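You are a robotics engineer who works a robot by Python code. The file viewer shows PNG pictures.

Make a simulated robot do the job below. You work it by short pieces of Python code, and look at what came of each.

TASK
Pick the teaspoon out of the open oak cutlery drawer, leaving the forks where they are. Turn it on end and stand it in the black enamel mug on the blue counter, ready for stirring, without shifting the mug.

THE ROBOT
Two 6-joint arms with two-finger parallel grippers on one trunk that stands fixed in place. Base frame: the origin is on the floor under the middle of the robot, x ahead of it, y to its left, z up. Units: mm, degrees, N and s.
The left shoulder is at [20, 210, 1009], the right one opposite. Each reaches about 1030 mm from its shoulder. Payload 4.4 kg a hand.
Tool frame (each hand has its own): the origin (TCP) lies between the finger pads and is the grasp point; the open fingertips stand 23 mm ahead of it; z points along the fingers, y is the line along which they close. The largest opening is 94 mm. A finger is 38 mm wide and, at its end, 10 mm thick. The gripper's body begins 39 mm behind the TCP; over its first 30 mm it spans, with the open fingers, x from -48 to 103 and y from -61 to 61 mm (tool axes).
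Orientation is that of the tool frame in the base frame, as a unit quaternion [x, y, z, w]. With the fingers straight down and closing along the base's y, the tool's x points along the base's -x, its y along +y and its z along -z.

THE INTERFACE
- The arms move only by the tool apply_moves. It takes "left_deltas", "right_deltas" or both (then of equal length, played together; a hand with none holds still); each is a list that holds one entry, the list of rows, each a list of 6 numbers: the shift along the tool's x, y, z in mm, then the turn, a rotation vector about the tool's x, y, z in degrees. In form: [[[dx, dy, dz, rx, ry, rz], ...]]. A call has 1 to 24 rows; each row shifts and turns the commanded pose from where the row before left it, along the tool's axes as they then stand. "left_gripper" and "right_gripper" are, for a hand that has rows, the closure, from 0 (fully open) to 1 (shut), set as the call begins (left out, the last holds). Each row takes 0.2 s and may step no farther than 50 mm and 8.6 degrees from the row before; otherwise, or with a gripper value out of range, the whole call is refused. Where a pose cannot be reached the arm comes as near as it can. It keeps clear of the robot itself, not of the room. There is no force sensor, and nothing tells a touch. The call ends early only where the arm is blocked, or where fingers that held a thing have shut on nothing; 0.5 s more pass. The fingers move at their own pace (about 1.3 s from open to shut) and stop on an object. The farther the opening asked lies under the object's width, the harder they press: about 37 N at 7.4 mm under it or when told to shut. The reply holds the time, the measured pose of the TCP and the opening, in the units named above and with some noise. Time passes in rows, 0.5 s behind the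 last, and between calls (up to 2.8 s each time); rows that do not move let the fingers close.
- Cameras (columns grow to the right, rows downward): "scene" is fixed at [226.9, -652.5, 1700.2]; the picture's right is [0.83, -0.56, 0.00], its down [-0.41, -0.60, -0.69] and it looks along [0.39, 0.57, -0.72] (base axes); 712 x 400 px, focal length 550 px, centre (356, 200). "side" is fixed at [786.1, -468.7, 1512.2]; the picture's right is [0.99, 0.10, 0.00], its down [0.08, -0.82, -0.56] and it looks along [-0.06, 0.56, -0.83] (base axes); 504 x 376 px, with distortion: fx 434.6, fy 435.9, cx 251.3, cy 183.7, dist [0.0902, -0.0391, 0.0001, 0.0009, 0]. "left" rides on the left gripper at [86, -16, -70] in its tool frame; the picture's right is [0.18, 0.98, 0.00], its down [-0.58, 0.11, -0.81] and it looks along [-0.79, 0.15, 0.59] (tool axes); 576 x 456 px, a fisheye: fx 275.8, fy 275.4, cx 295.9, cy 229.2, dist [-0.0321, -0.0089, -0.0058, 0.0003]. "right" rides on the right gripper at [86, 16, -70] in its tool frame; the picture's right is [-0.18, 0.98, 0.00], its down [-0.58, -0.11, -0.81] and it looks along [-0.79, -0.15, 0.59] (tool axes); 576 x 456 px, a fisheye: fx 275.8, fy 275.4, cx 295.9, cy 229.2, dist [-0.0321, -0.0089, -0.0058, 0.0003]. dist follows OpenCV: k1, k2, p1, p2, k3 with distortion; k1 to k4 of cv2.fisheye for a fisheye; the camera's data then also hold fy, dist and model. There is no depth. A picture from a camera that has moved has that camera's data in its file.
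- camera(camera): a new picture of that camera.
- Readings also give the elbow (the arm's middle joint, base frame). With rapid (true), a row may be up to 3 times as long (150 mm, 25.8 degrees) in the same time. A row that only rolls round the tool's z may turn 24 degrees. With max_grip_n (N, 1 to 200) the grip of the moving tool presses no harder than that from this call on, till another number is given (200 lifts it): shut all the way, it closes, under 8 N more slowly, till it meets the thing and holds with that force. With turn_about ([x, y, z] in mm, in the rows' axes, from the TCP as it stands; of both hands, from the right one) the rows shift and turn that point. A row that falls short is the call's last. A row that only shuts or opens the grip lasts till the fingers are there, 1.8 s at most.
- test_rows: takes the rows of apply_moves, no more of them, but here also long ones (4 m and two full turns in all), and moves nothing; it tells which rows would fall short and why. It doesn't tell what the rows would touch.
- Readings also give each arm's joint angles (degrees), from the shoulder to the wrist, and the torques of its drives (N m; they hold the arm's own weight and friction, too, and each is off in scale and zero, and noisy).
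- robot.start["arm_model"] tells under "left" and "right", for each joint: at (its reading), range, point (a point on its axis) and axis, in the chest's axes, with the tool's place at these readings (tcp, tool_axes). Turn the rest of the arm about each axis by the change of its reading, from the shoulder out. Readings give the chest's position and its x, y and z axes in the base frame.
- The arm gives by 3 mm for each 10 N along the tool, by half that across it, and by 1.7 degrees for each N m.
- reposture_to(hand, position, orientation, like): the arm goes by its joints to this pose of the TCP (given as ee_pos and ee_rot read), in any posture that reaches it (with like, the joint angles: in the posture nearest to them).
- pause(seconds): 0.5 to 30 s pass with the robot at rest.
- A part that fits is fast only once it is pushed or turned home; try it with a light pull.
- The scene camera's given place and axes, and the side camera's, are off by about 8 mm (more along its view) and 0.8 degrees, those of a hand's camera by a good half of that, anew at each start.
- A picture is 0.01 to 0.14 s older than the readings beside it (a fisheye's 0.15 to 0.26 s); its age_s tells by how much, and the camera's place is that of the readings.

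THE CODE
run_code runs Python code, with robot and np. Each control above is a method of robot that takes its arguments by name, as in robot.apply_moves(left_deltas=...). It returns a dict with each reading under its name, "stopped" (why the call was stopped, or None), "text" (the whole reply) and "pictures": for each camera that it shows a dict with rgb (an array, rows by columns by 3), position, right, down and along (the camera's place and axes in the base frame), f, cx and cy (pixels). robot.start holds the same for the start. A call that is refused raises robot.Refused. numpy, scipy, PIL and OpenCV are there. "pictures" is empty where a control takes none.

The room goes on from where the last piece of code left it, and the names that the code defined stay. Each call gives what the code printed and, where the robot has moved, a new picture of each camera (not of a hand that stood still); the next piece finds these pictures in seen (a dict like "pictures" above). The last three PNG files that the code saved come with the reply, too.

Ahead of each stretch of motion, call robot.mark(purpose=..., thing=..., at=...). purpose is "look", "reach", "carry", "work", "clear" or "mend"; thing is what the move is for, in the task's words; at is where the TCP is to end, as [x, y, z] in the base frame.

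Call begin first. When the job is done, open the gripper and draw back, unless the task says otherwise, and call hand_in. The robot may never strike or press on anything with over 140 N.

Request:
begin()

```text
The code runs in /workdir/runs/start0.
t: 0.0
left_ee_pos: [654.2, 348.9, 1055.8]
left_ee_rot: [0.001, 1.0, 0.0, 0.0]
left_grip_width: 93.9
left_joint angles: [-1.1, 31.0, 0.0, 88.3, -22.6, 63.0, 11.9]
left_joint torques: [-10.07, -27.38, 0.13, -9.67, -1.51, 0.02, 0.12]
left_elbow: [296.0, 336.7, 1366.5]
right_ee_pos: [582.1, -209.8, 906.7]
right_ee_rot: [0.0, 1.0, -0.001, 0.0]
right_grip_width: 94.2
right_joint angles: [-8.6, 35.9, 0.0, 114.9, -33.9, 37.3, 37.3]
right_joint torques: [-8.56, -31.47, -1.83, -7.53, -0.71, -0.23, -0.82]
right_elbow: [326.5, -288.8, 1358.1]
chest position: [1.0, 0.4, 1008.0]
chest axes: [[1.0, 0.0, 0.0], [0.0, 1.0, 0.0], [0.0, 0.0, 1.0]]
at 0 s; pictures: scene, right, left, side
```

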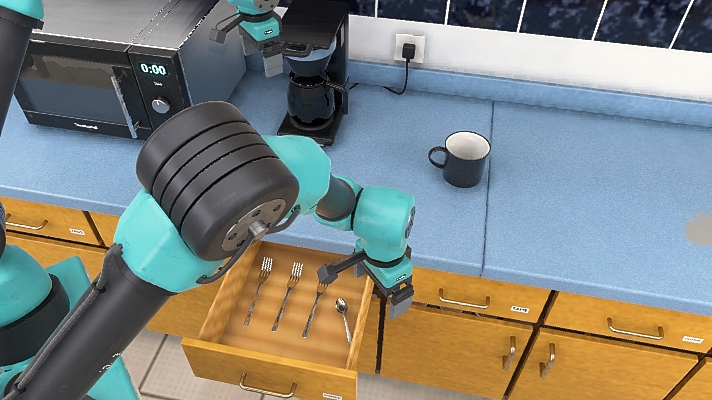

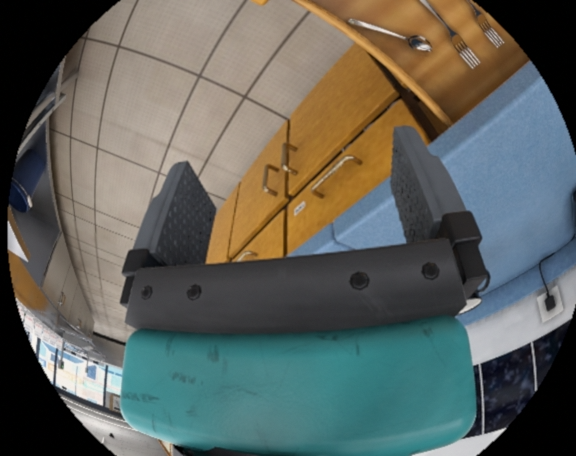

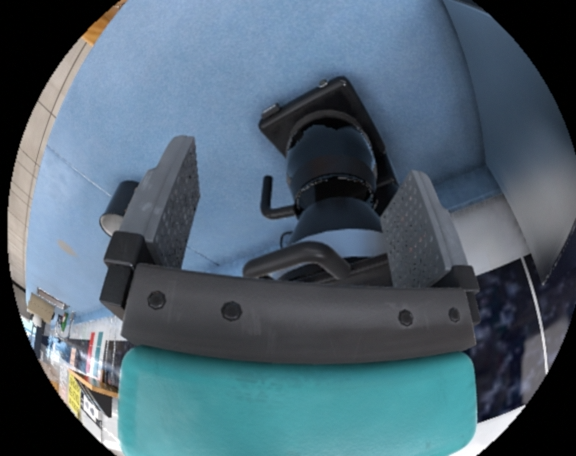

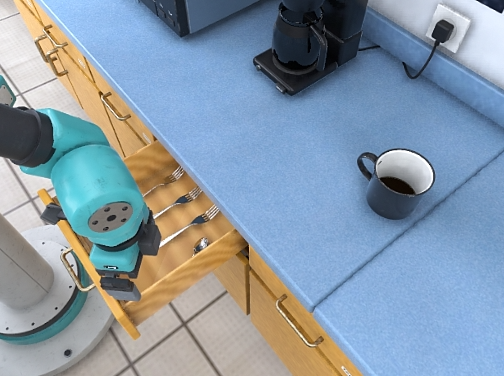

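```python
import cv2, json
from PIL import Image
S=robot.start
print(S.keys())
for k,p in S['pictures'].items():
    print(k,{a:(b if a!='rgb' else b.shape) for a,b in p.items()})
print(S['arm_model'])
def crop(p,box,sc,name):
    im=Image.fromarray(p['rgb'] if isinstance(p,dict) else p).crop(box)
    im=im.resize((im.width*sc,im.height*sc),Image.BICUBIC); im.save(name)
P0=S['pictures']
crop(P0['scene'],(170,220,430,400),4,'a.png')
crop(P0['side'],(30,130,280,350),4,'b.png')
crop(P0['right'],(280,0,560,160),4,'c.png')
```

```text
dict_keys(['stopped', 'text', 't', 'left_ee_pos', 'left_ee_rot', 'left_grip_width', 'left_joint angles', 'left_joint torques', 'left_elbow', 'right_ee_pos', 'right_ee_rot', 'right_grip_width', 'right_joint angles', 'right_joint torques', 'right_elbow', 'chest position', 'chest axes', 'pictures', 'arm_model'])
scene {'position': array([ 226.9, -652.5, 1700.2]), 'right': array([ 0.8255, -0.5644,  0.    ]), 'down': array([-0.4072, -0.5956, -0.6924]), 'along': array([ 0.3908,  0.5716, -0.7215]), 'f': 549.5, 'cx': 356.0, 'cy': 200.0, 'age_s': 0.013, 'rgb': (400, 712, 3)}
right {'position': array([ 495.1, -194.4,  977.9]), 'right': array([0.1833, 0.9831, 0.0022]), 'down': array([ 0.5805, -0.11  ,  0.8068]), 'along': array([ 0.7933, -0.1466, -0.5908]), 'f': 275.8, 'cx': 295.9, 'cy': 229.2, 'fy': 275.4, 'dist': array([-0.0321, -0.0089, -0.0058,  0.0003]), 'model': 'fisheye', 'age_s': 0.203, 'rgb': (456, 576, 3)}
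left {'position': array([ 567.9,  331.4, 1126.5]), 'right': array([-1.845e-01,  9.829e-01, -1.000e-04]), 'down': array([0.5824, 0.1095, 0.8055]), 'along': array([ 0.7917,  0.1486, -0.5926]), 'f': 275.8, 'cx': 295.9, 'cy': 229.2, 'fy': 275.4, 'dist': array([-0.0321, -0.0089, -0.0058,  0.0003]), 'model': 'fisheye', 'age_s': 0.207, 'rgb': (456, 576, 3)}
side {'position': array([ 786.1, -468.7, 1512.2]), 'right': array([0.9949, 0.1005, 0.    ]), 'down': array([ 0.0834, -0.825 , -0.5589]), 'along': array([-0.0562,  0.5561, -0.8292]), 'f': 434.6, 'cx': 251.3, 'cy': 183.7, 'fy': 435.9, 'dist': array([ 0.0902, -0.0391,  0.0001,  0.0009,  0.    ]), 'model': 'radial', 'age_s': 0.023, 'rgb': (376, 504, 3)}
{'left': {'at': [-1.06, 31.03, 0.0, 88.28, -22.63, 62.96, 11.87], 'range': [[-129.0, 129.0], [-84.0, 118.0], [0.0, 0.0], [2.0, 147.0], [-164.0, 164.0], [-115.0, 115.0], [-172.0, 172.0]], 'point': [[20.0, 148.4, -167.7], [20.0, 209.6, 0.0], [92.3, 249.6, 113.4], [296.2, 334.9, 358.3], [419.6, 325.2, 338.1], [653.7, 348.2, 223.7], [653.7, 348.2, 153.7]], 'axis': [[0.0, 0.3429, 0.9394], [0.0185, 0.9392, -0.3428], [0.0, 0.0, 0.0], [0.0185, 0.9392, -0.3428], [-0.8718, 0.1831, 0.4544], [0.2055, 0.9787, 0.0], [-0.0002, 0.0001, 1.0]], 'slides': [False, False, False, False, False, False, False], 'tcp': [653.7, 348.2, 46.7], 'tool_axes': [[-1.0, -0.0002, -0.0002], [-0.0002, 1.0, -0.0001], [0.0002, -0.0001, -1.0]]}, 'right': {'at': [-8.62, 35.93, 0.0, 114.88, -33.94, 37.31, 37.3], 'range': [[-129.0, 129.0], [-84.0, 118.0], [0.0, 0.0], [2.0, 147.0], [-164.0, 164.0], [-115.0, 115.0], [-172.0, 172.0]], 'point': [[20.0, -148.4, -167.7], [20.0, -209.6, 0.0], [101.4, -237.0, 110.9], [324.1, -287.9, 348.9], [416.7, -246.1, 275.3], [581.0, -209.6, 75.0], [581.0, -209.5, 5.0]], 'axis': [[0.0, 0.3429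, -0.9394], [-0.1499, 0.9288, 0.339], [0.0, 0.0, 0.0], [-0.1499, 0.9288, 0.339], [0.4822, 0.368, -0.795], [-0.6062, 0.7953, 0.0004], [0.0002, 0.0007, -1.0]], 'slides': [False, False, False, False, False, False, False], 'tcp': [581.0, -209.5, -102.0], 'tool_axes': [[-1.0, -0.0003, -0.0002], [-0.0003, 1.0, 0.0007], [0.0002, 0.0007, -1.0]]}}
at 0 s; pictures: a.png, b.png, c.png
```

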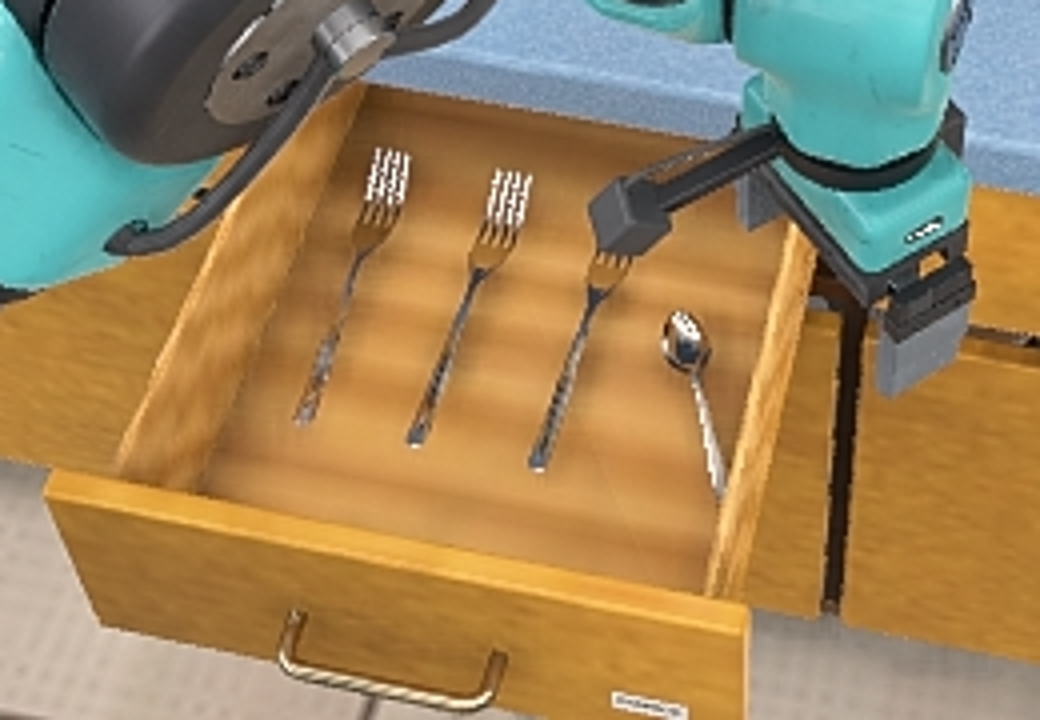

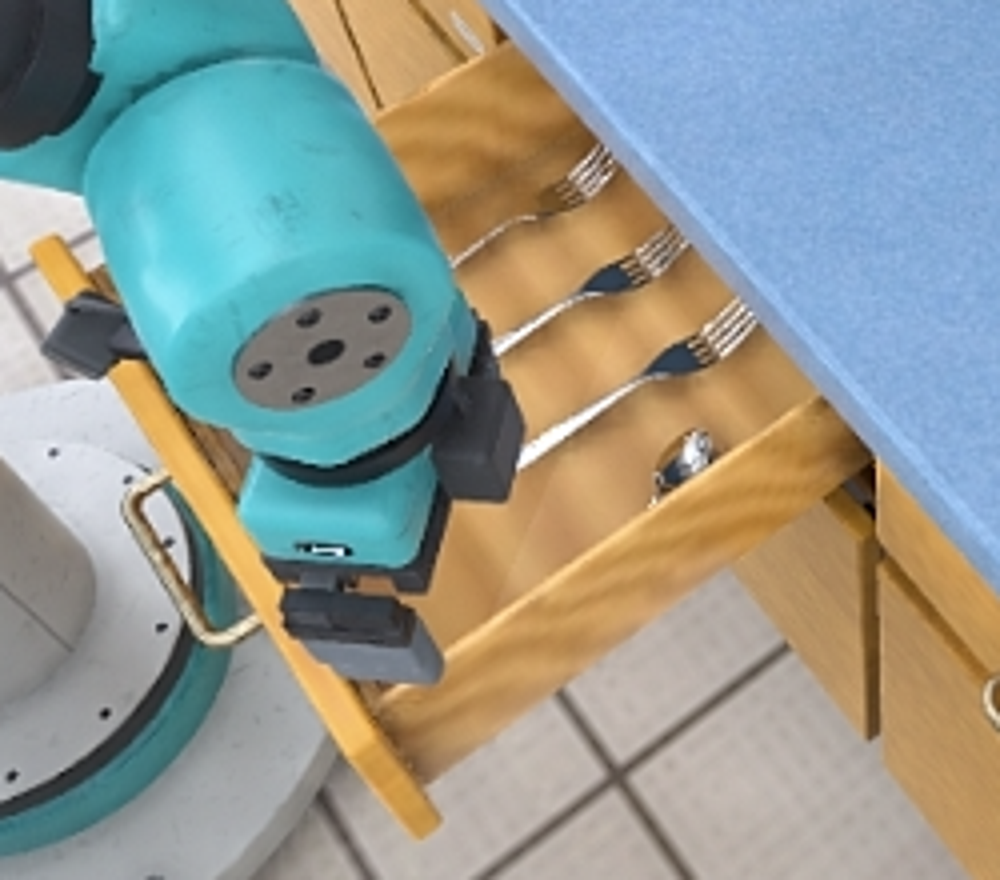

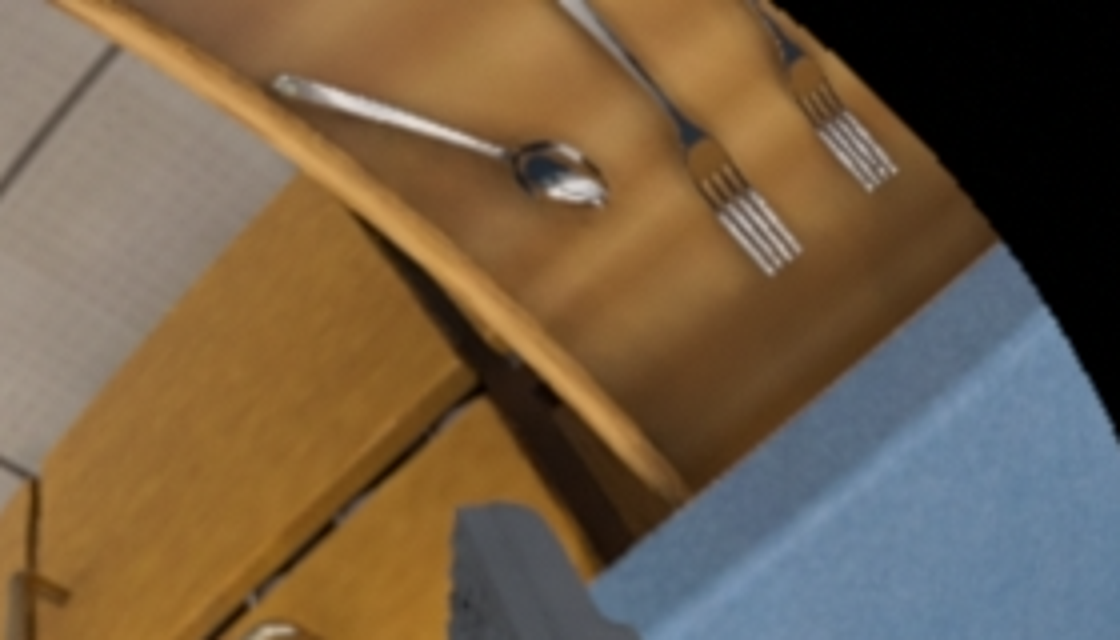

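```python
from scipy.spatial.transform import Rotation as Rot
from scipy.optimize import least_squares
def camR(p): return np.array([p['right'],p['down'],p['along']],float)
def Kof(p): return np.array([[p['f'],0,p['cx']],[0,p.get('fy',p['f']),p['cy']],[0,0,1.]])
def ray(p,uv):
    uv=np.array(uv,float).reshape(1,1,2); K=Kof(p); m=p.get('model')
    if m=='fisheye': n=cv2.fisheye.undistortPoints(uv,K,np.array(p['dist'],float)).ravel()
    elif m: n=cv2.undistortPoints(uv,K,np.array(p['dist'],float)).ravel()
    else: n=cv2.undistortPoints(uv,K,None).ravel()
    d=camR(p).T@np.array([n[0],n[1],1]); return np.array(p['position'],float),d/np.linalg.norm(d)
def proj(p,X):
    X=np.atleast_2d(np.array(X,float)); c=(X-p['position'])@camR(p).T; K=Kof(p); m=p.get('model')
    if m=='fisheye':
        r=np.hypot(c[:,0],c[:,1]); th=np.arctan2(r,c[:,2]); k=p['dist']
        td=th*(1+k[0]*th**2+k[1]*th**4+k[2]*th**6+k[3]*th**8)
        o=np.c_[K[0,0]*td*c[:,0]/r+K[0,2],K[1,1]*td*c[:,1]/r+K[1,2]]
    else:
        o=cv2.projectPoints(c.reshape(-1,1,3),np.zeros(3),np.zeros(3),K,np.array(p['dist'],float) if m else None)[0].reshape(-1,2)
    return o
def tri(*obs):
    A=np.zeros((3,3));b=np.zeros(3);rs=[]
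    for p,uv in obs:
        o,d=ray(p,uv);M=np.eye(3)-np.outer(d,d);A+=M;b+=M@o;rs.append((o,M))
    X=np.linalg.solve(A,b); return X.round(1),[round(float(np.linalg.norm(M@(X-o))),1) for o,M in rs]
def onz(p,uv,z):
    o,d=ray(p,uv); return (o+d*(z-o[2])/d[2]).round(1)
sc,sd,rt=P0['scene'],P0['side'],P0['right']
A=lambda x,y:(170+x/4-.5,220+y/4-.5)
B=lambda x,y:(30+x/4-.5,130+y/4-.5)
C=lambda x,y:(280+x/4-.5,y/4-.5)
print('bowl tip',tri((sc,A(679,311)),(sd,B(708,433)),(rt,C(606,197))))
print('neck',tri((sc,A(694,372)),(rt,C(510,155))))
print('fork3 neck',tri((sc,A(597,293)),(sd,B(655,368)),(rt,C(690,132))))
print('fork2 neck',tri((sc,A(478,273)),(sd,B(592,286)),(rt,C(790,52))))
print('fork2 tip',tri((sc,A(513,172)),(rt,C(882,182))))
print('front top corner R',tri((sc,A(748,606)),(sd,B(441,820))))
print('front top corner R outer',tri((sc,A(745,630)),(sd,B(418,838))))
print('front top corner L outer',tri((sc,A(47,493)),(sd,B(31,247))))
crop(sc,(410,110,510,200),8,'a.png')
crop(sd,(345,135,450,230),8,'b.png')
crop(P0['left'],(80,160,170,250),8,'c.png')
```

```text
bowl tip (array([626.6,   7.7, 546.5]), [1.5, 0.5, 1.9])
neck (array([602.3, -46.3, 570.9]), [1.3, 1.3])
fork3 neck (array([588.1,  43.1, 556.3]), [2.0, 1.4, 2.3])
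fork2 neck (array([536.2, 100.5, 552. ]), [1.5, 1.7, 2.1])
fork2 tip (array([586.8, 138.4, 575.5]), [1.5, 1.5])
front top corner R (array([ 535.1, -230.9,  623.8]), [20.8, 20.8])
front top corner R outer (array([ 526.3, -240.7,  624.2]), [20.4, 20.4])
front top corner L outer (array([252.5,  22.9, 678.1]), [0.7, 0.7])
at 0 s; pictures: a.png, b.png, c.png
```

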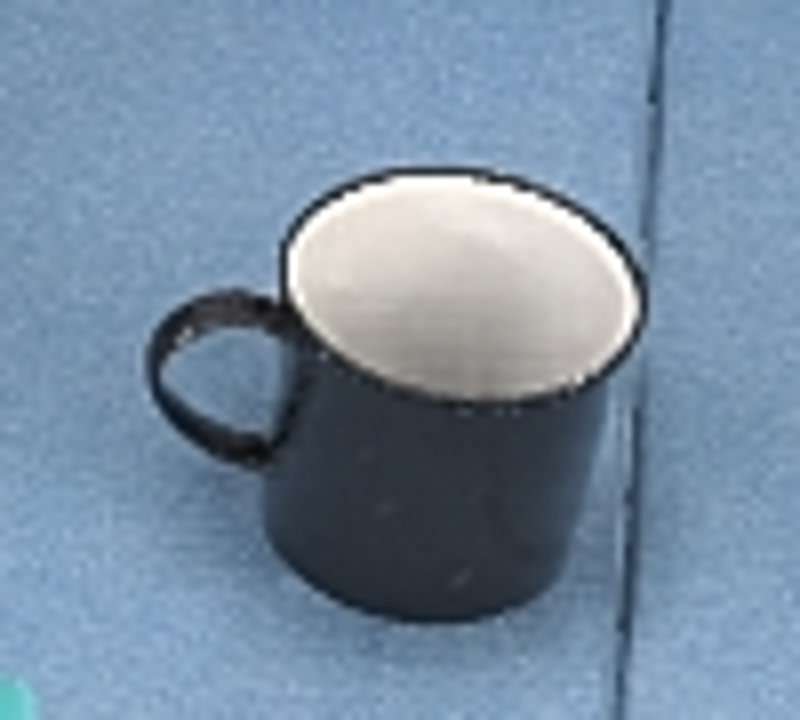

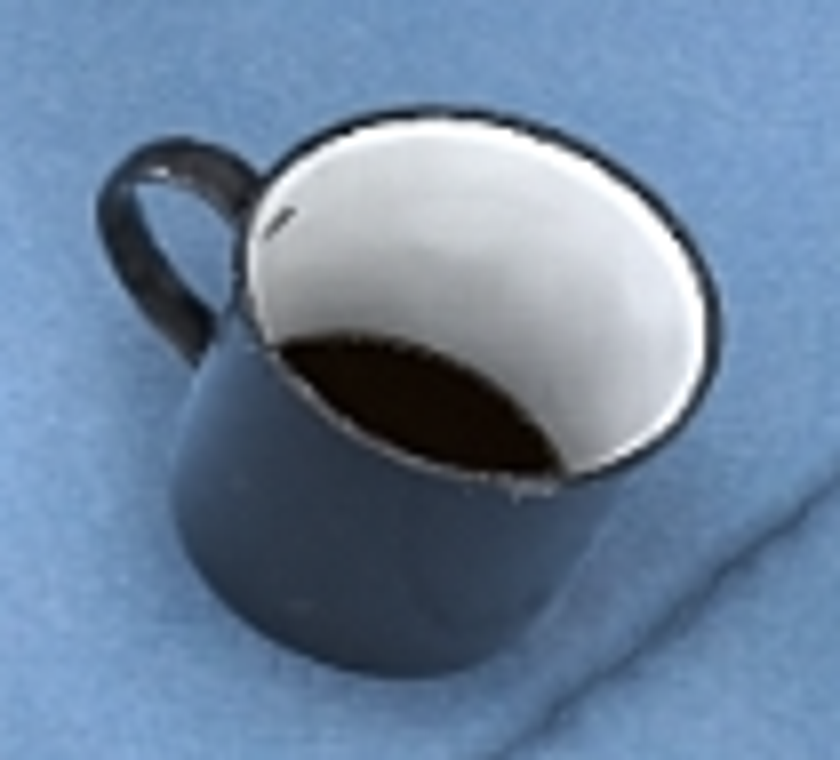

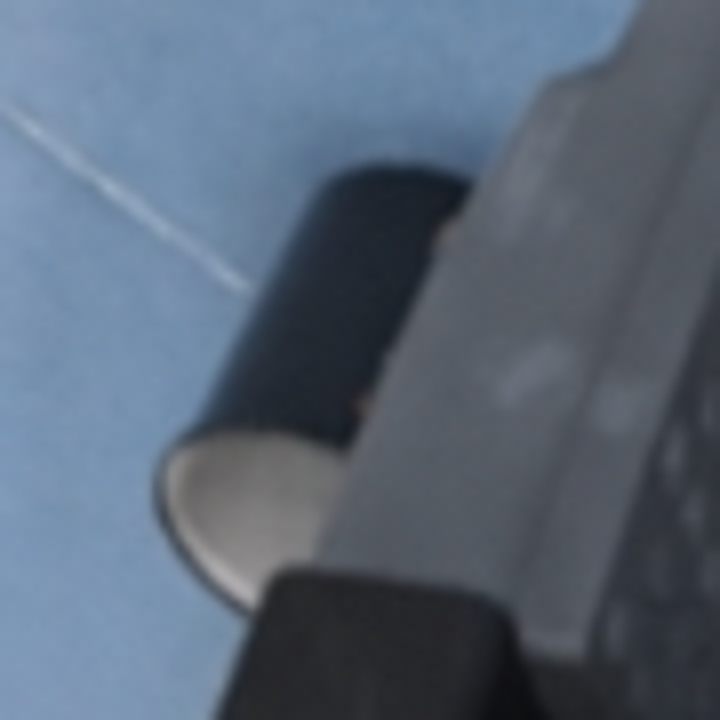

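```python
A8=lambda x,y:(410+x/8-.5,110+y/8-.5)
B8=lambda x,y:(345+x/8-.5,135+y/8-.5)
rimA=[A8(*q) for q in [(283,280),(310,213),(370,181),(440,173),(520,185),(600,230),(643,300),(625,355),(560,395),(490,404),(400,390),(325,352)]]
rimB=[B8(*q) for q in [(243,255),(270,180),(340,130),(440,112),(550,135),(650,200),(712,320),(690,410),(620,468),(540,485),(430,467),(330,415),(265,340)]]
def res(v):
    c=v[:3];r=v[3];out=[]
    for p,pts in((sc,rimA),(sd,rimB)):
        for uv in pts: out.append(np.linalg.norm(onz2(p,uv,c[2])[:2]-c[:2])-r)
    return out
def onz2(p,uv,z):
    o,d=ray(p,uv); return (o+d*(z-o[2])/d[2])
f=least_squares(res,[950,-50,850,45]);print(f.x,np.round(f.fun,1))
for z in range(780,900,20):
    o=[]
    for p,pts in((sc,rimA),(sd,rimB)):
        Q=np.array([onz2(p,uv,z)[:2] for uv in pts])
        g=least_squares(lambda v:np.linalg.norm(Q-v[:2],axis=1)-v[2],[*Q.mean(0),40]);o.append(g.x.round(1))
    print(z,o)
print('seam front top',tri((sc,(482,275)),(sd,(314,309))))
print('socket?',tri((sc,(409,50)),(sd,(444,31))))
for nm,p,box in (('a',sc,(300,220,560,400)),('b',sd,(190,200,400,376))): crop(p,box,4,nm+'.png')
crop(rt,(220,0,500,280),4,'c.png')
```

```text
[1028.95990303   46.30091167  824.82082073   54.49209916] [-4.1 -5.4 -5.  -4.1 -1.7  0.6  4.5  5.8  5.3  3.5  1.3 -0.5  1.   3.4
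  4.6  5.3  4.6  2.6 -0.7 -2.7 -3.5 -4.2 -5.1 -3.8 -1.8]
780 [array([1070.9,   76.4,   57.1]), array([1044.6,   85.2,   58.1])]
800 [array([1052.6,   60.5,   55.9]), array([1037.6,   70.1,   56.5])]
820 [array([1034.2,   44.7,   54.6]), array([1030.5,   54.9,   54.9])]
840 [array([1015.9,   28.9,   53.4]), array([1023.4,   39.8,   53.3])]
860 [array([997.5,  13. ,  52.1]), array([1016.4,   24.7,   51.8])]
880 [array([979.2,  -2.8,  50.9]), array([1009.3,    9.6,   50.2])]
seam front top (array([ 878.9, -196. ,  685.9]), [7.4, 7.4])
socket? (array([1127.6,  401.6,  878.5]), [3.2, 3.2])
at 0 s; pictures: a.png, b.png, c.png
```

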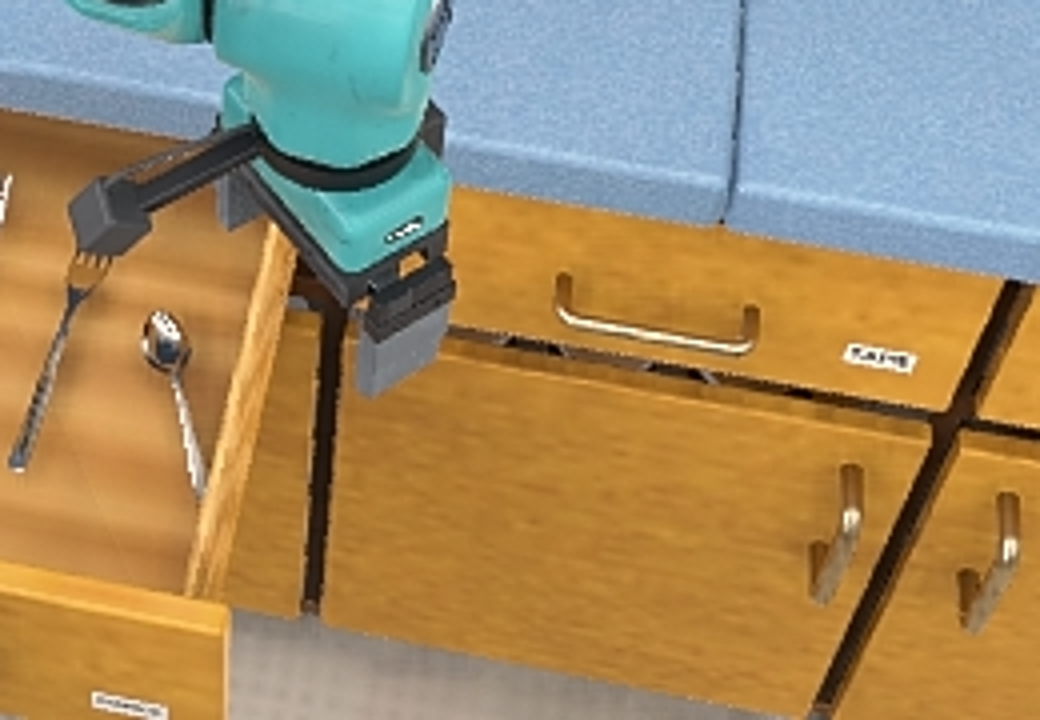

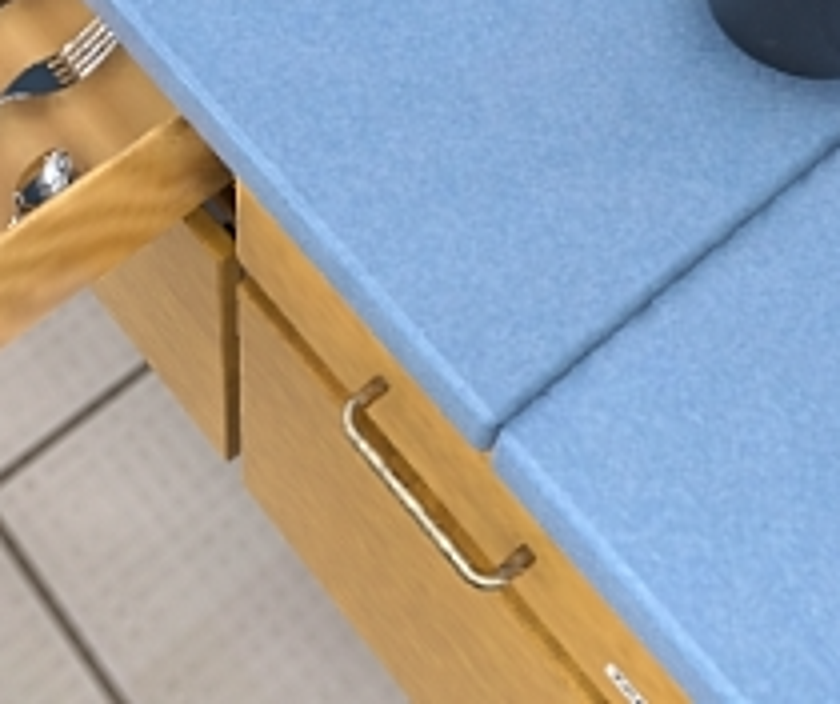

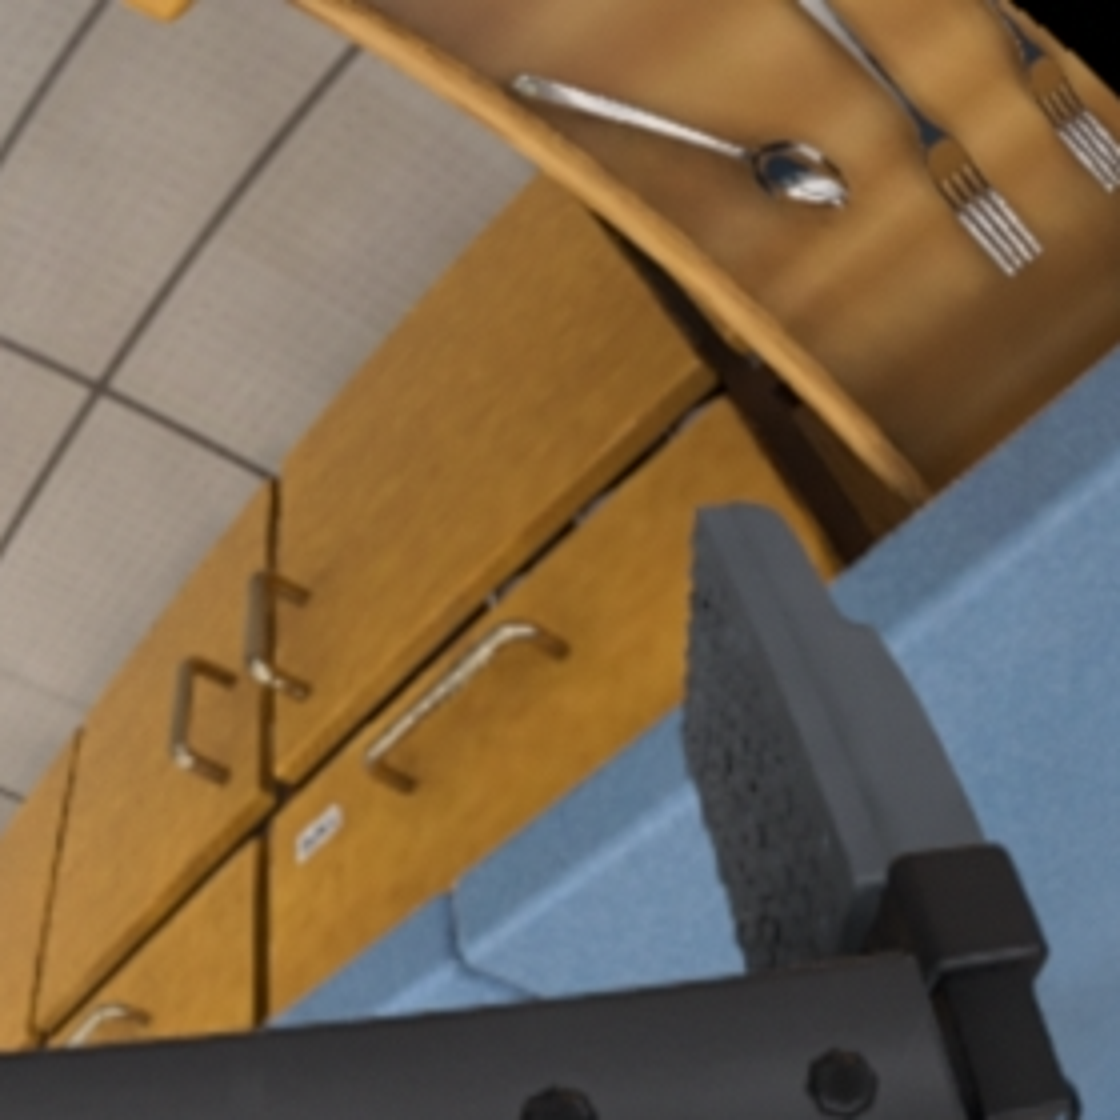

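```python
def avgpic(cam,n=6):
    ps=[robot.camera(camera=cam)['pictures'][cam] for _ in range(n)]
    q=dict(ps[0]); q['rgb']=np.mean([p['rgb'].astype(float) for p in ps],0).round().astype(np.uint8)
    for k in('position','right','down','along'): q[k]=np.mean([p[k] for p in ps],0)
    return q
sc,sd,rt,lf=[avgpic(c) for c in('scene','side','right','left')]
print(rt['position'],rt['along'],lf['position'])
crop(sc,(0,0,712,400),2,'a.png')
crop(sd,(0,0,504,376),3,'b.png')
crop(lf,(0,0,576,456),2,'c.png')
```

```text
[ 495.1 -194.4  977.9] [ 0.7933 -0.1466 -0.5908] [ 567.9  331.4 1126.5]
at 0 s; pictures: a.png, b.png, c.png
```

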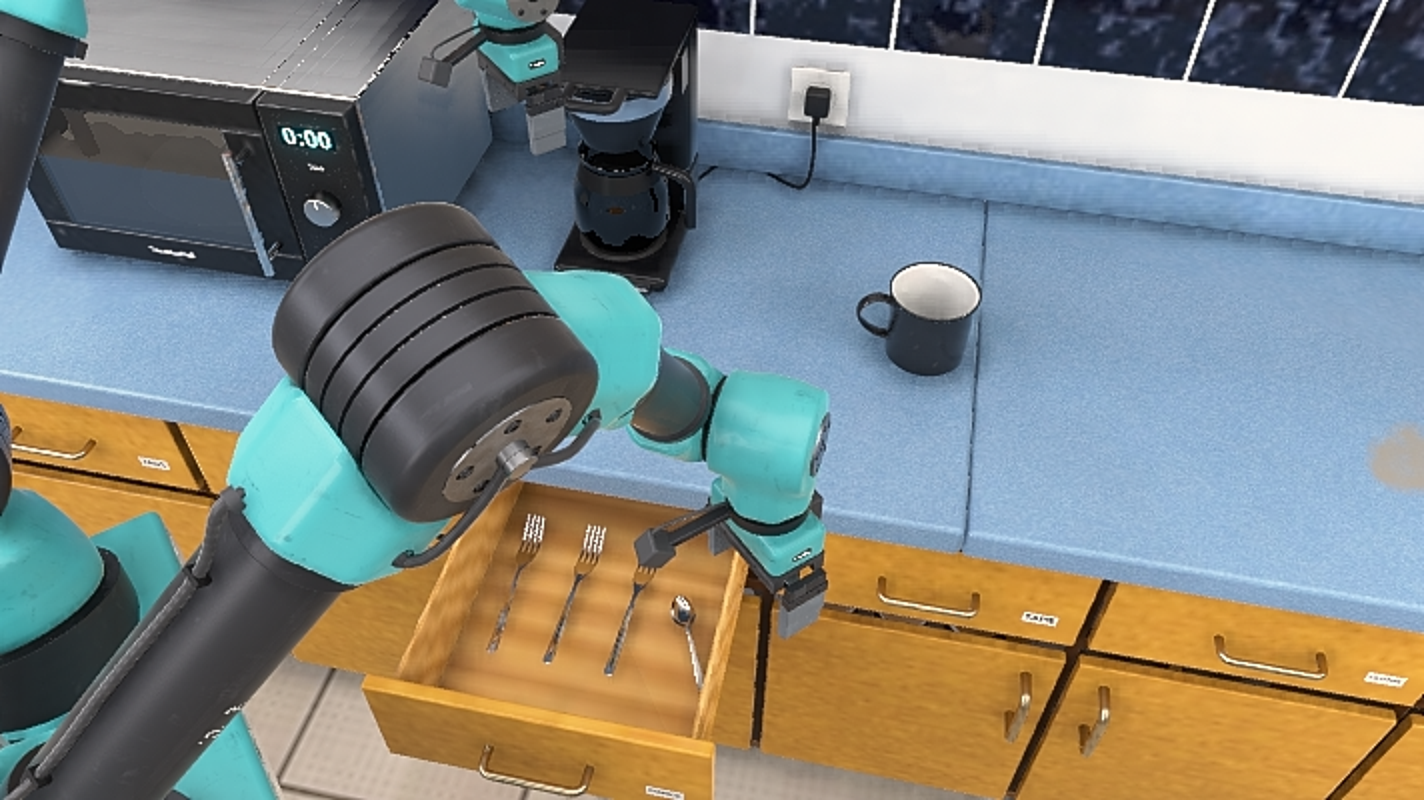

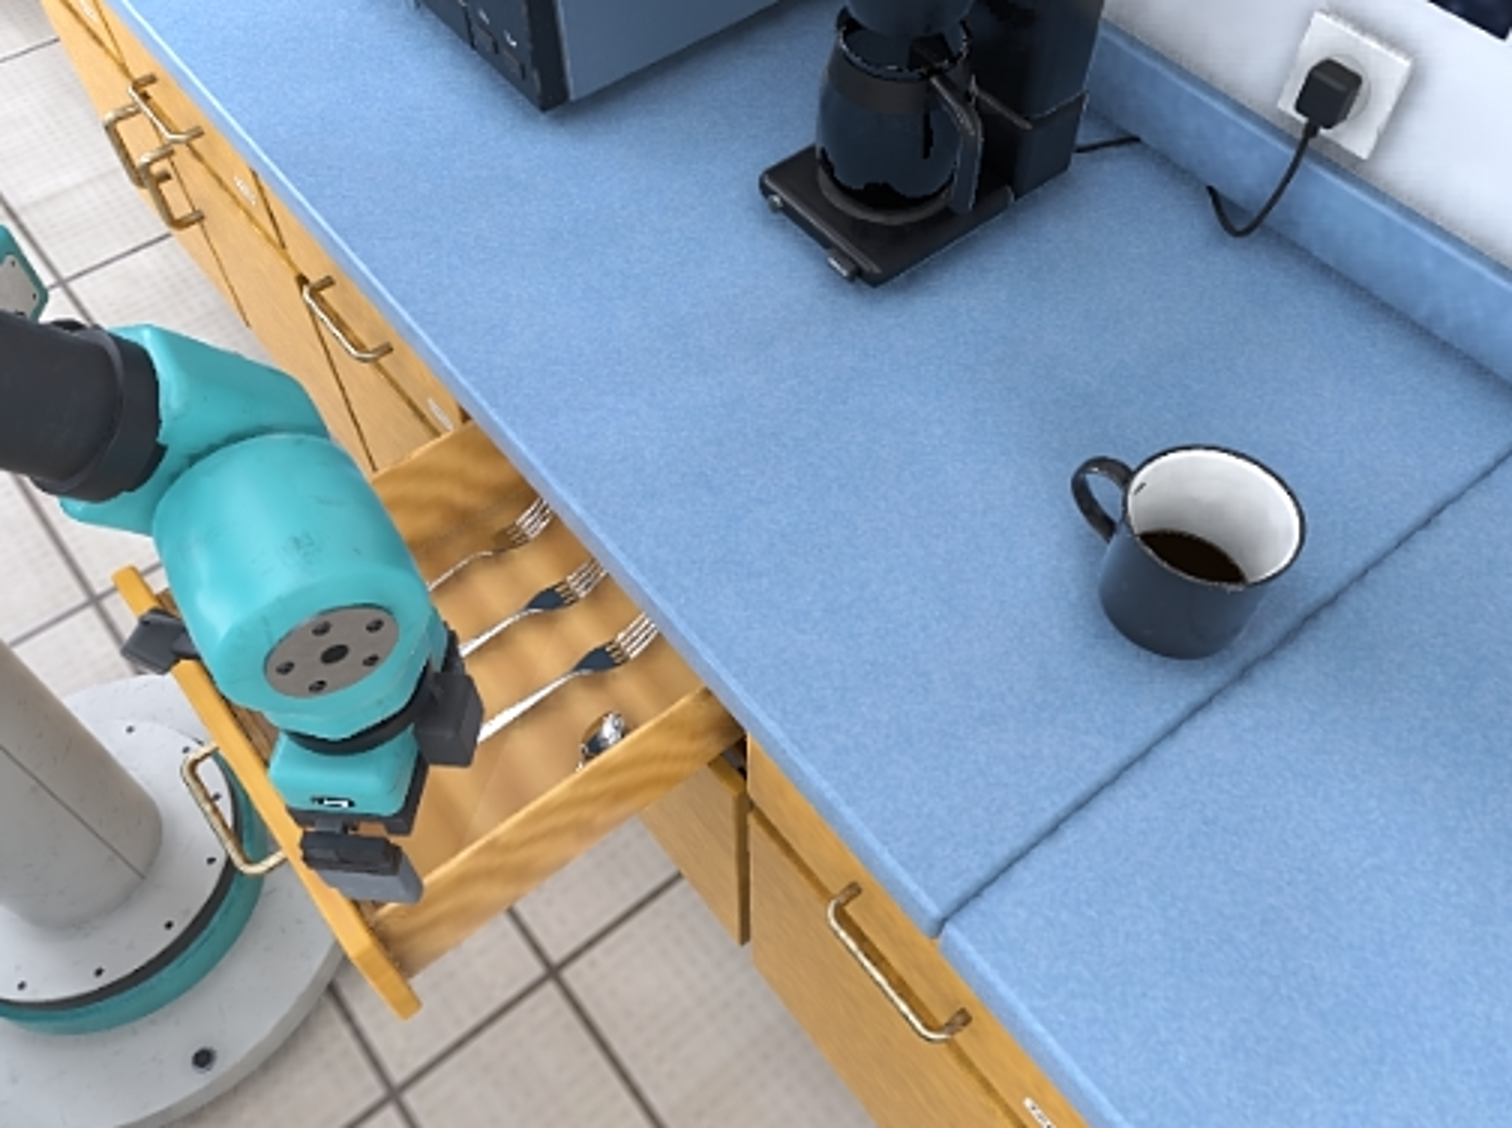

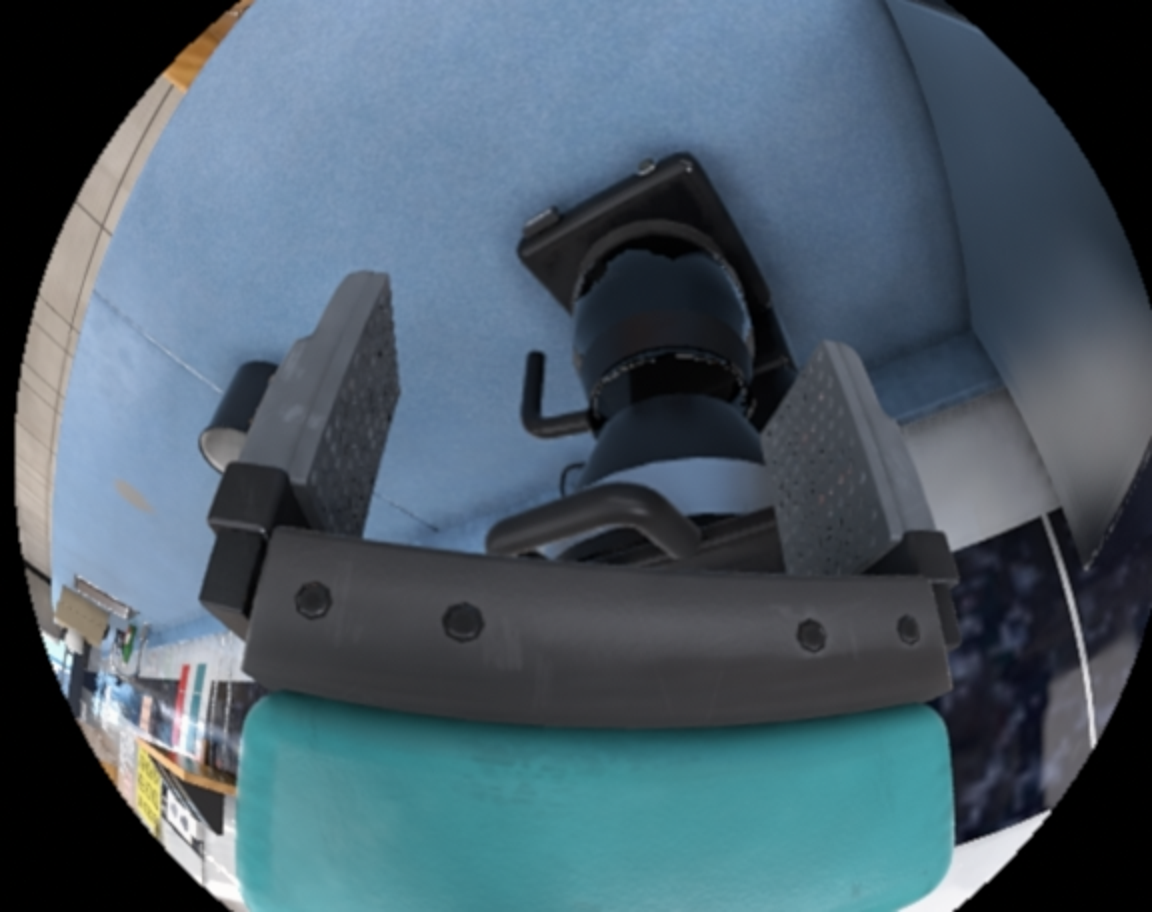

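```python
A2=lambda x,y:(300+x/4-.5,220+y/4-.5)
B2=lambda x,y:(190+x/4-.5,200+y/4-.5)
C2=lambda x,y:(220+x/4-.5,y/4-.5)
a2=lambda x,y:(x/2-.5,y/2-.5)
b3=lambda x,y:(x/3-.5,y/3-.5)
# views: name -> (camera id, picture)
V={'sc':('scene',sc),'sd':('side',sd),'rt':('right',rt),'lf':('left',lf)}
LM={
'seam_bot':{'sc':A2(723,223),'rt':C2(450,893)},
'seam_top':{'sc':A2(733,188),'sd':B2(499,428),'rt':C2(463,961),'lf':a2(95,291)},
'seam_back':{'sc':a2(987,201),'lf':a2(437,529)},
'h2L':{'sc':A2(564,277),'sd':B2(382,383),'rt':C2(562,651)},
'h2R':{'sc':A2(752,311),'sd':B2(527,553),'rt':C2(409,785)},
'label':{'sc':A2(880,357),'rt':C2(319,834)},
'd1t':{'sc':A2(851,470),'rt':C2(303,690)},
'd1b':{'sc':A2(819,547),'rt':C2(303,596)},
'd2t':{'sc':A2(1008,497),'rt':C2(224,775)},
'd2b':{'sc':A2(968,574),'rt':C2(231,680)},
'tip':{'sc':A(679,311),'sd':B(708,433),'rt':C(606,197)},
'neck':{'sc':A(694,372),'rt':C(510,155)},
'f3n':{'sc':A(597,293),'sd':B(655,368),'rt':C(690,132)},
'f2n':{'sc':A(478,273),'sd':B(592,286),'rt':C(790,52)},
'f2t':{'sc':A(513,172),'rt':C(882,182)},
'frontL':{'sc':A(47,493),'sd':B(31,247)},
'sockTL':{'sc':a2(792,68),'sd':b3(1316,11)},
'sockTR':{'sc':a2(850,73),'sd':b3(1412,58)},
'sockBR':{'sc':a2(845,126),'sd':b3(1366,158)},
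'sockBL':{'sc':a2(790,120),'sd':b3(1279,104)},
'cmbtn':{'sd':b3(776,203),'lf':a2(646,167)},
'cmsw':{'sd':b3(841,266),'lf':a2(541,219)},
'stain':{'sc':a2(1410,457),'lf':a2(133,495)},
'doorBL':{'sd':B2(229,460),'rt':C2(572,195),'sc':A2(321,620)},
}
del LM['doorBL'],LM['stain']
def adj(p,d):
    q=dict(p);R=camR(p);R2=Rot.from_rotvec(np.radians(d[3:])).as_matrix()@R
    q['position']=p['position']+R.T@d[:3];q['right'],q['down'],q['along']=R2;return q
CID=['scene','side','right','left']
SIG={'scene':[5,5,9,.5,.5,.5],'side':[5,5,9,.5,.5,.5],'right':[3,3,4,.3,.3,.3],'left':[3,3,4,.3,.3,.3]}
KNOWN=[]
def BA(verbose=True):
    names=list(LM);X0=[tri(*[(V[v][1],uv) for v,uv in LM[n].items()])[0] for n in names]
    def un(x):
        D={c:x[6*i:6*i+6] for i,c in enumerate(CID)}
        W={v:adj(p,D[c]) for v,(c,p) in V.items()}
        return D,W,x[24:28],x[28:].reshape(-1,3)
    def r(x):
        D,W,m,X=un(x);o=[D[c]/SIG[c] for c in CID]
        for n,Xi in zip(names,X):
            for v,uv in LM[n].items(): o.append((proj(W[v],Xi)[0]-uv)/.7)
        for v,Xi,uv,s in KNOWN: o.append((proj(W[v],Xi)[0]-uv)/s)
        for v,pts in RIM.items():
            o.append(np.array([np.linalg.norm(onz2(W[v],uv,m[2])[:2]-m[:2])-m[3] for uv in pts])/1.8)
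        return np.concatenate(o)
    f=least_squares(r,np.r_[np.zeros(24),[1020,40,830,53],np.ravel(X0)],loss='soft_l1',f_scale=2)
    D,W,m,X=un(f.x)
    if verbose:
        for c in CID: print(c,D[c].round(2))
        cov=np.linalg.inv(f.jac.T@f.jac);print('mug',m.round(1),np.sqrt(np.diag(cov))[24:28].round(1))
        for n,Xi in zip(names,X): print(n,Xi.round(1),[round(float(np.linalg.norm(proj(W[v],Xi)[0]-uv)),1) for v,uv in LM[n].items()])
        for v,Xi,uv,s in KNOWN: print('K',v,(proj(W[v],Xi)[0]-uv).round(1))
    return D,W,m,dict(zip(names,X))
L8=lambda x,y:(80+x/8-.5,160+y/8-.5)
RIM={'sc':rimA,'sd':rimB,'lf':[L8(*q) for q in[(160,490),(185,440),(240,424),(320,436),(190,555),(240,605)]]}
D,W,mug,XL=BA()
def overlay(p,box,s,pts,name,lines=()):
    im=np.array(Image.fromarray(p['rgb']).crop(box).resize(((box[2]-box[0])*s,(box[3]-box[1])*s),Image.BICUBIC))
    f=lambda X:[tuple(int(round(t)) for t in (uv+.5-box[:2])*s) for uv in proj(p,X)]
    if len(pts):
        for q in f(pts): cv2.circle(im,q,3,(255,0,0),-1)
    for l in lines:
        q=f(l)
        for a,b in zip(q,q[1:]): cv2.line(im,a,b,(0,255,0),1)
    Image.fromarray(im).save(name)
def tips(pos,q,w):
    R=Rot.from_quat(q); return np.array([pos+R.apply([x,s*(w/2+t),23]) for x in(-19,19) for s in(-1,1) for t in(0,10)])
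T=tips(np.array(S['right_ee_pos']),S['right_ee_rot'],94)
overlay(W['sc'],(340,250,430,330),10,T,'a.png');overlay(W['sd'],(80,210,180,310),9,T,'b.png');overlay(W['rt'],(100,100,500,300),3,T,'c.png')
```

```text
scene [ 0.28 -2.96  0.52  0.09  0.11  0.47]
side [-0.35  1.4   4.32  0.08  0.   -0.27]
right [-1.11  1.19  0.53  0.11  0.08 -0.24]
left [ 1.03 -1.21 -0.56  0.   -0.16 -0.2 ]
mug [1024.1   41.1  831.4   53.8] [4.2 3.2 3.6 0.5]
seam_bot [ 871.  -203.1  695.6] [0.1, 0.1]
seam_top [ 871.6 -201.2  729.9] [1.1, 0.3, 0.4, 0.2]
seam_back [1318.2  232.8  729.2] [0.4, 0.5]
h2L [ 823.2 -139.4  604. ] [0.3, 0.3, 0.0]
h2R [ 900.1 -218.6  603.4] [0.2, 0.1, 0.2]
label [ 958.  -274.4  577.4] [0.3, 0.3]
d1t [ 961.3 -283.1  452.7] [0.1, 0.1]
d1b [ 961.2 -282.8  352. ] [0.1, 0.1]
d2t [1030.4 -351.8  451.4] [0.3, 0.3]
d2b [1030.6 -351.6  350.4] [0.0, 0.0]
tip [626.8   5.2 550.1] [0.6, 0.3, 0.2]
neck [603.5 -46.6 571.9] [0.1, 0.0]
f3n [588.7  41.4 558.3] [0.2, 0.0, 0.2]
f2n [537.1  99.9 551.8] [0.1, 0.2, 0.2]
f2t [594.  155.1 553.9] [0.1, 0.0]
frontL [252.   24.  674.2] [0.0, 0.0]
sockTL [1112.4  456.2  905.6] [0.3, 0.2]
sockTR [1169.5  397.9  909.2] [0.2, 0.2]
sockBR [1172.1  399.5  821.7] [0.0, 0.0]
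sockBL [1112.4  454.3  825.2] [0.4, 0.3]
cmbtn [716.9 401.3 744.5] [0.1, 0.0]
cmsw [776.8 332.8 743.3] [0.1, 0.0]
at 0 s; pictures: a.png, b.png, c.png
```

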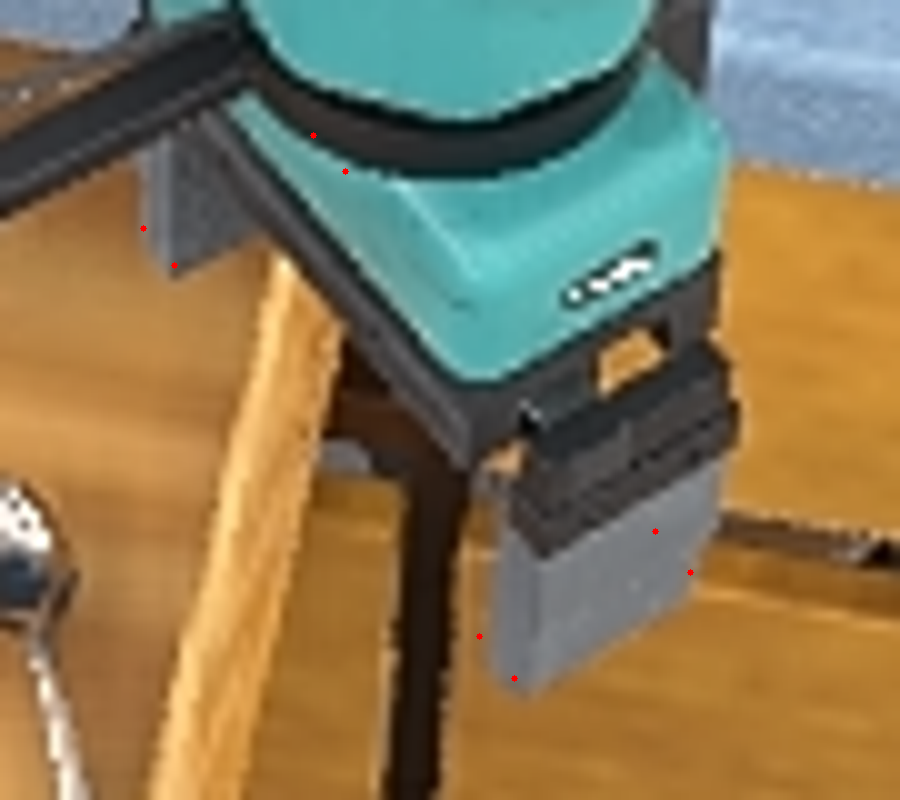

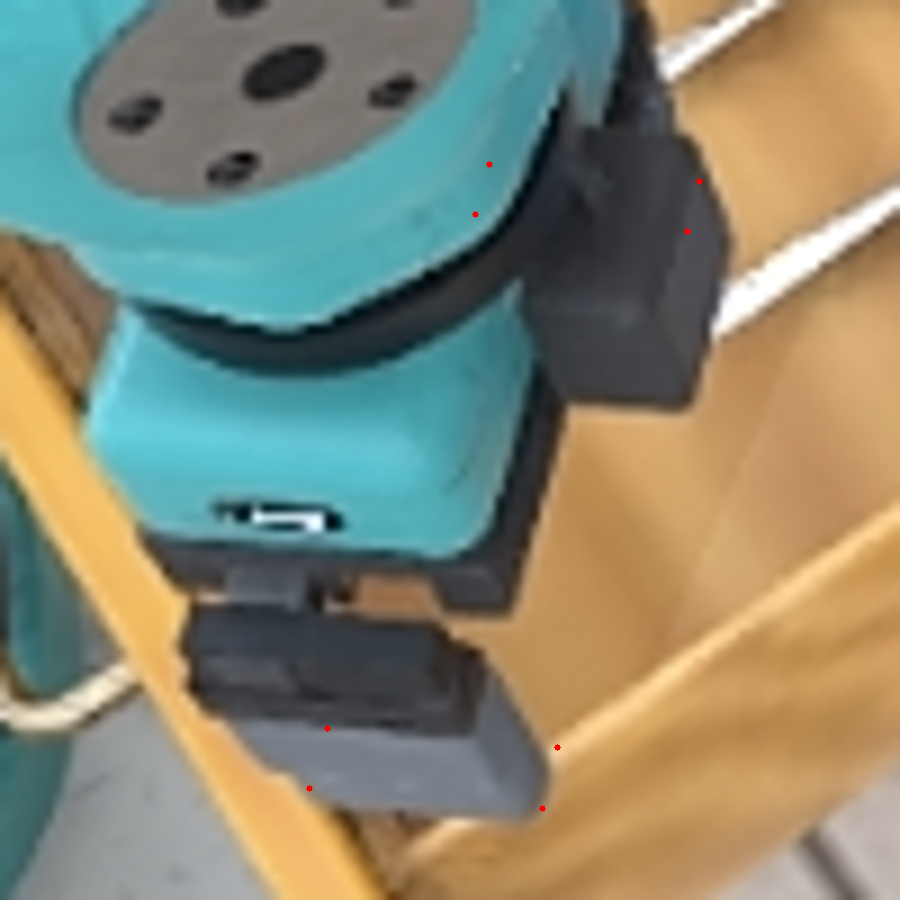

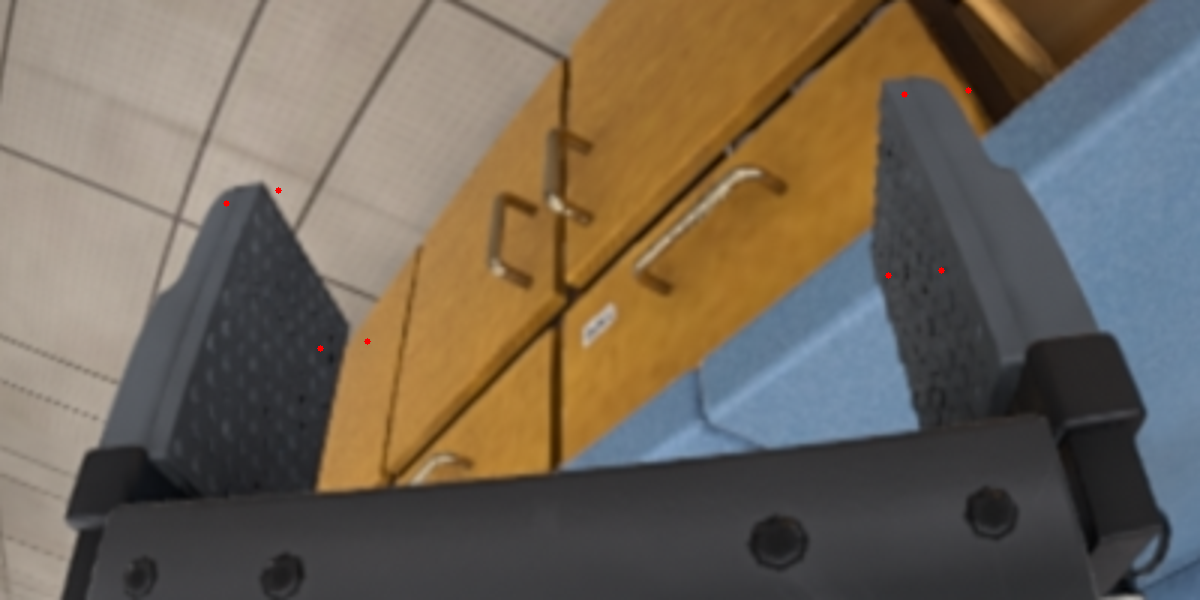

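```python
tcp0=np.array(S['right_ee_pos']);R0=Rot.from_quat(S['right_ee_rot'])
print('mount',R0.inv().apply(rt['position']-tcp0), R0.inv().apply(camR(rt)))
F3=lambda x,y:(100+x/3-.5,100+y/3-.5)
tc=rt['position']-R0.apply([86,16,-70])
KNOWN=[('rt',tc+R0.apply(x),F3(*q),2.) for x,q in(([19,-47,23],(262,183)),([-19,-47,23],(349,325)),([19,47,23],(882,80)),([-19,47,23],(870,255)))]
KNOWN+=[('sc',tcp0+R0.apply([19,-57,23]),(340+52.8-.5,250+69.5-.5),1.),('sc',tcp0+R0.apply([19,47,23]),(340+17.6-.5,250+27.7-.5),1.),('sd',tcp0+R0.apply([-19,-57,23]),(80+538/9-.5,210+820/9-.5),1.)]
D,W,mug,XL=BA()
ang=np.arctan2(*(XL['seam_back']-XL['seam_top'])[[1,0]]);print(np.degrees(ang))
U=np.array([np.cos(ang),np.sin(ang),0]);Vv=np.array([-np.sin(ang),np.cos(ang),0]);Z=np.array([0,0,1.])
uvz=lambda X:np.round(np.array([U,Vv,Z])@X,1)
for n in('tip','neck','f3n','f2n','f2t','frontL','seam_top'):print(n,uvz(XL[n]))
crop(sc,(320,265,390,385),9,'a.png');crop(rt,(330,0,450,70),10,'b.png');crop(sd,(110,220,260,345),7,'c.png')
```

```text
mount [ 87.          15.25756934 -71.23065757] [[-0.1833      0.98309363 -0.00416619]
 [-0.5805     -0.11161338 -0.80657839]
 [-0.7933     -0.14541811  0.59109202]]
scene [-0.88 -3.31  2.99 -0.02  0.1   0.47]
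side [ 0.16  0.88  5.05 -0.07  0.05 -0.2 ]
right [ 1.14  3.92 -1.04  0.08  0.07 -0.23]
left [ 0.97 -0.3  -0.97  0.1  -0.14 -0.15]
mug [1022.8   42.3  834.7   53.7] [3.  2.3 2.3 0.5]
seam_bot [ 870.  -201.   699.7] [0.0, 0.0]
seam_top [ 871.  -199.1  733.5] [1.2, 0.2, 0.5, 0.3]
seam_back [1315.6  233.2  733.7] [0.5, 0.6]
h2L [ 822.7 -137.4  608.2] [0.4, 0.3, 0.1]
h2R [ 899.3 -216.3  607.6] [0.1, 0.1, 0.2]
label [ 956.7 -272.   581.9] [0.4, 0.3]
d1t [ 959.9 -280.5  457.9] [0.1, 0.2]
d1b [ 959.7 -280.2  357.8] [0.1, 0.1]
d2t [1028.7 -348.9  456.5] [0.3, 0.3]
d2b [1028.9 -348.7  356.1] [0.1, 0.1]
tip [626.8   6.6 554.7] [0.6, 0.3, 0.2]
neck [604.  -44.6 575.3] [0.0, 0.0]
f3n [588.9  42.5 563. ] [0.1, 0.0, 0.1]
f2n [537.4 100.6 556.8] [0.1, 0.2, 0.2]
f2t [594.1 155.8 558.8] [0.1, 0.0]
frontL [253.4  24.7 678.4] [0.1, 0.1]
sockTL [1109.9  454.9  910.3] [0.3, 0.2]
sockTR [1166.7  396.9  913.8] [0.2, 0.2]
sockBR [1169.1  398.3  827. ] [0.0, 0.0]
sockBL [1109.7  452.8  830.5] [0.4, 0.3]
cmbtn [716.2 400.4 749.8] [0.1, 0.0]
cmsw [775.9 332.6 748. ] [0.1, 0.0]
K rt [-0.2 -1.6]
K rt [0.9 1.6]
K rt [ 0.1 -0.7]
K rt [0.1 2.4]
K sc [-0.7 -0.1]
K sc [0.3 0.3]
K sd [0.1 0.3]
44.194879187859144
tip [ 454.  -432.3  554.7]
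neck [ 402.  -453.   575.3]
f3n [ 451.8 -380.   563. ]
f2n [ 455.5 -302.5  556.8]
f2t [ 534.5 -302.4  558.8]
frontL [ 198.9 -159.   678.4]
seam_top [ 485.7 -749.9  733.5]
at 0 s; pictures: a.png, b.png, c.png
```

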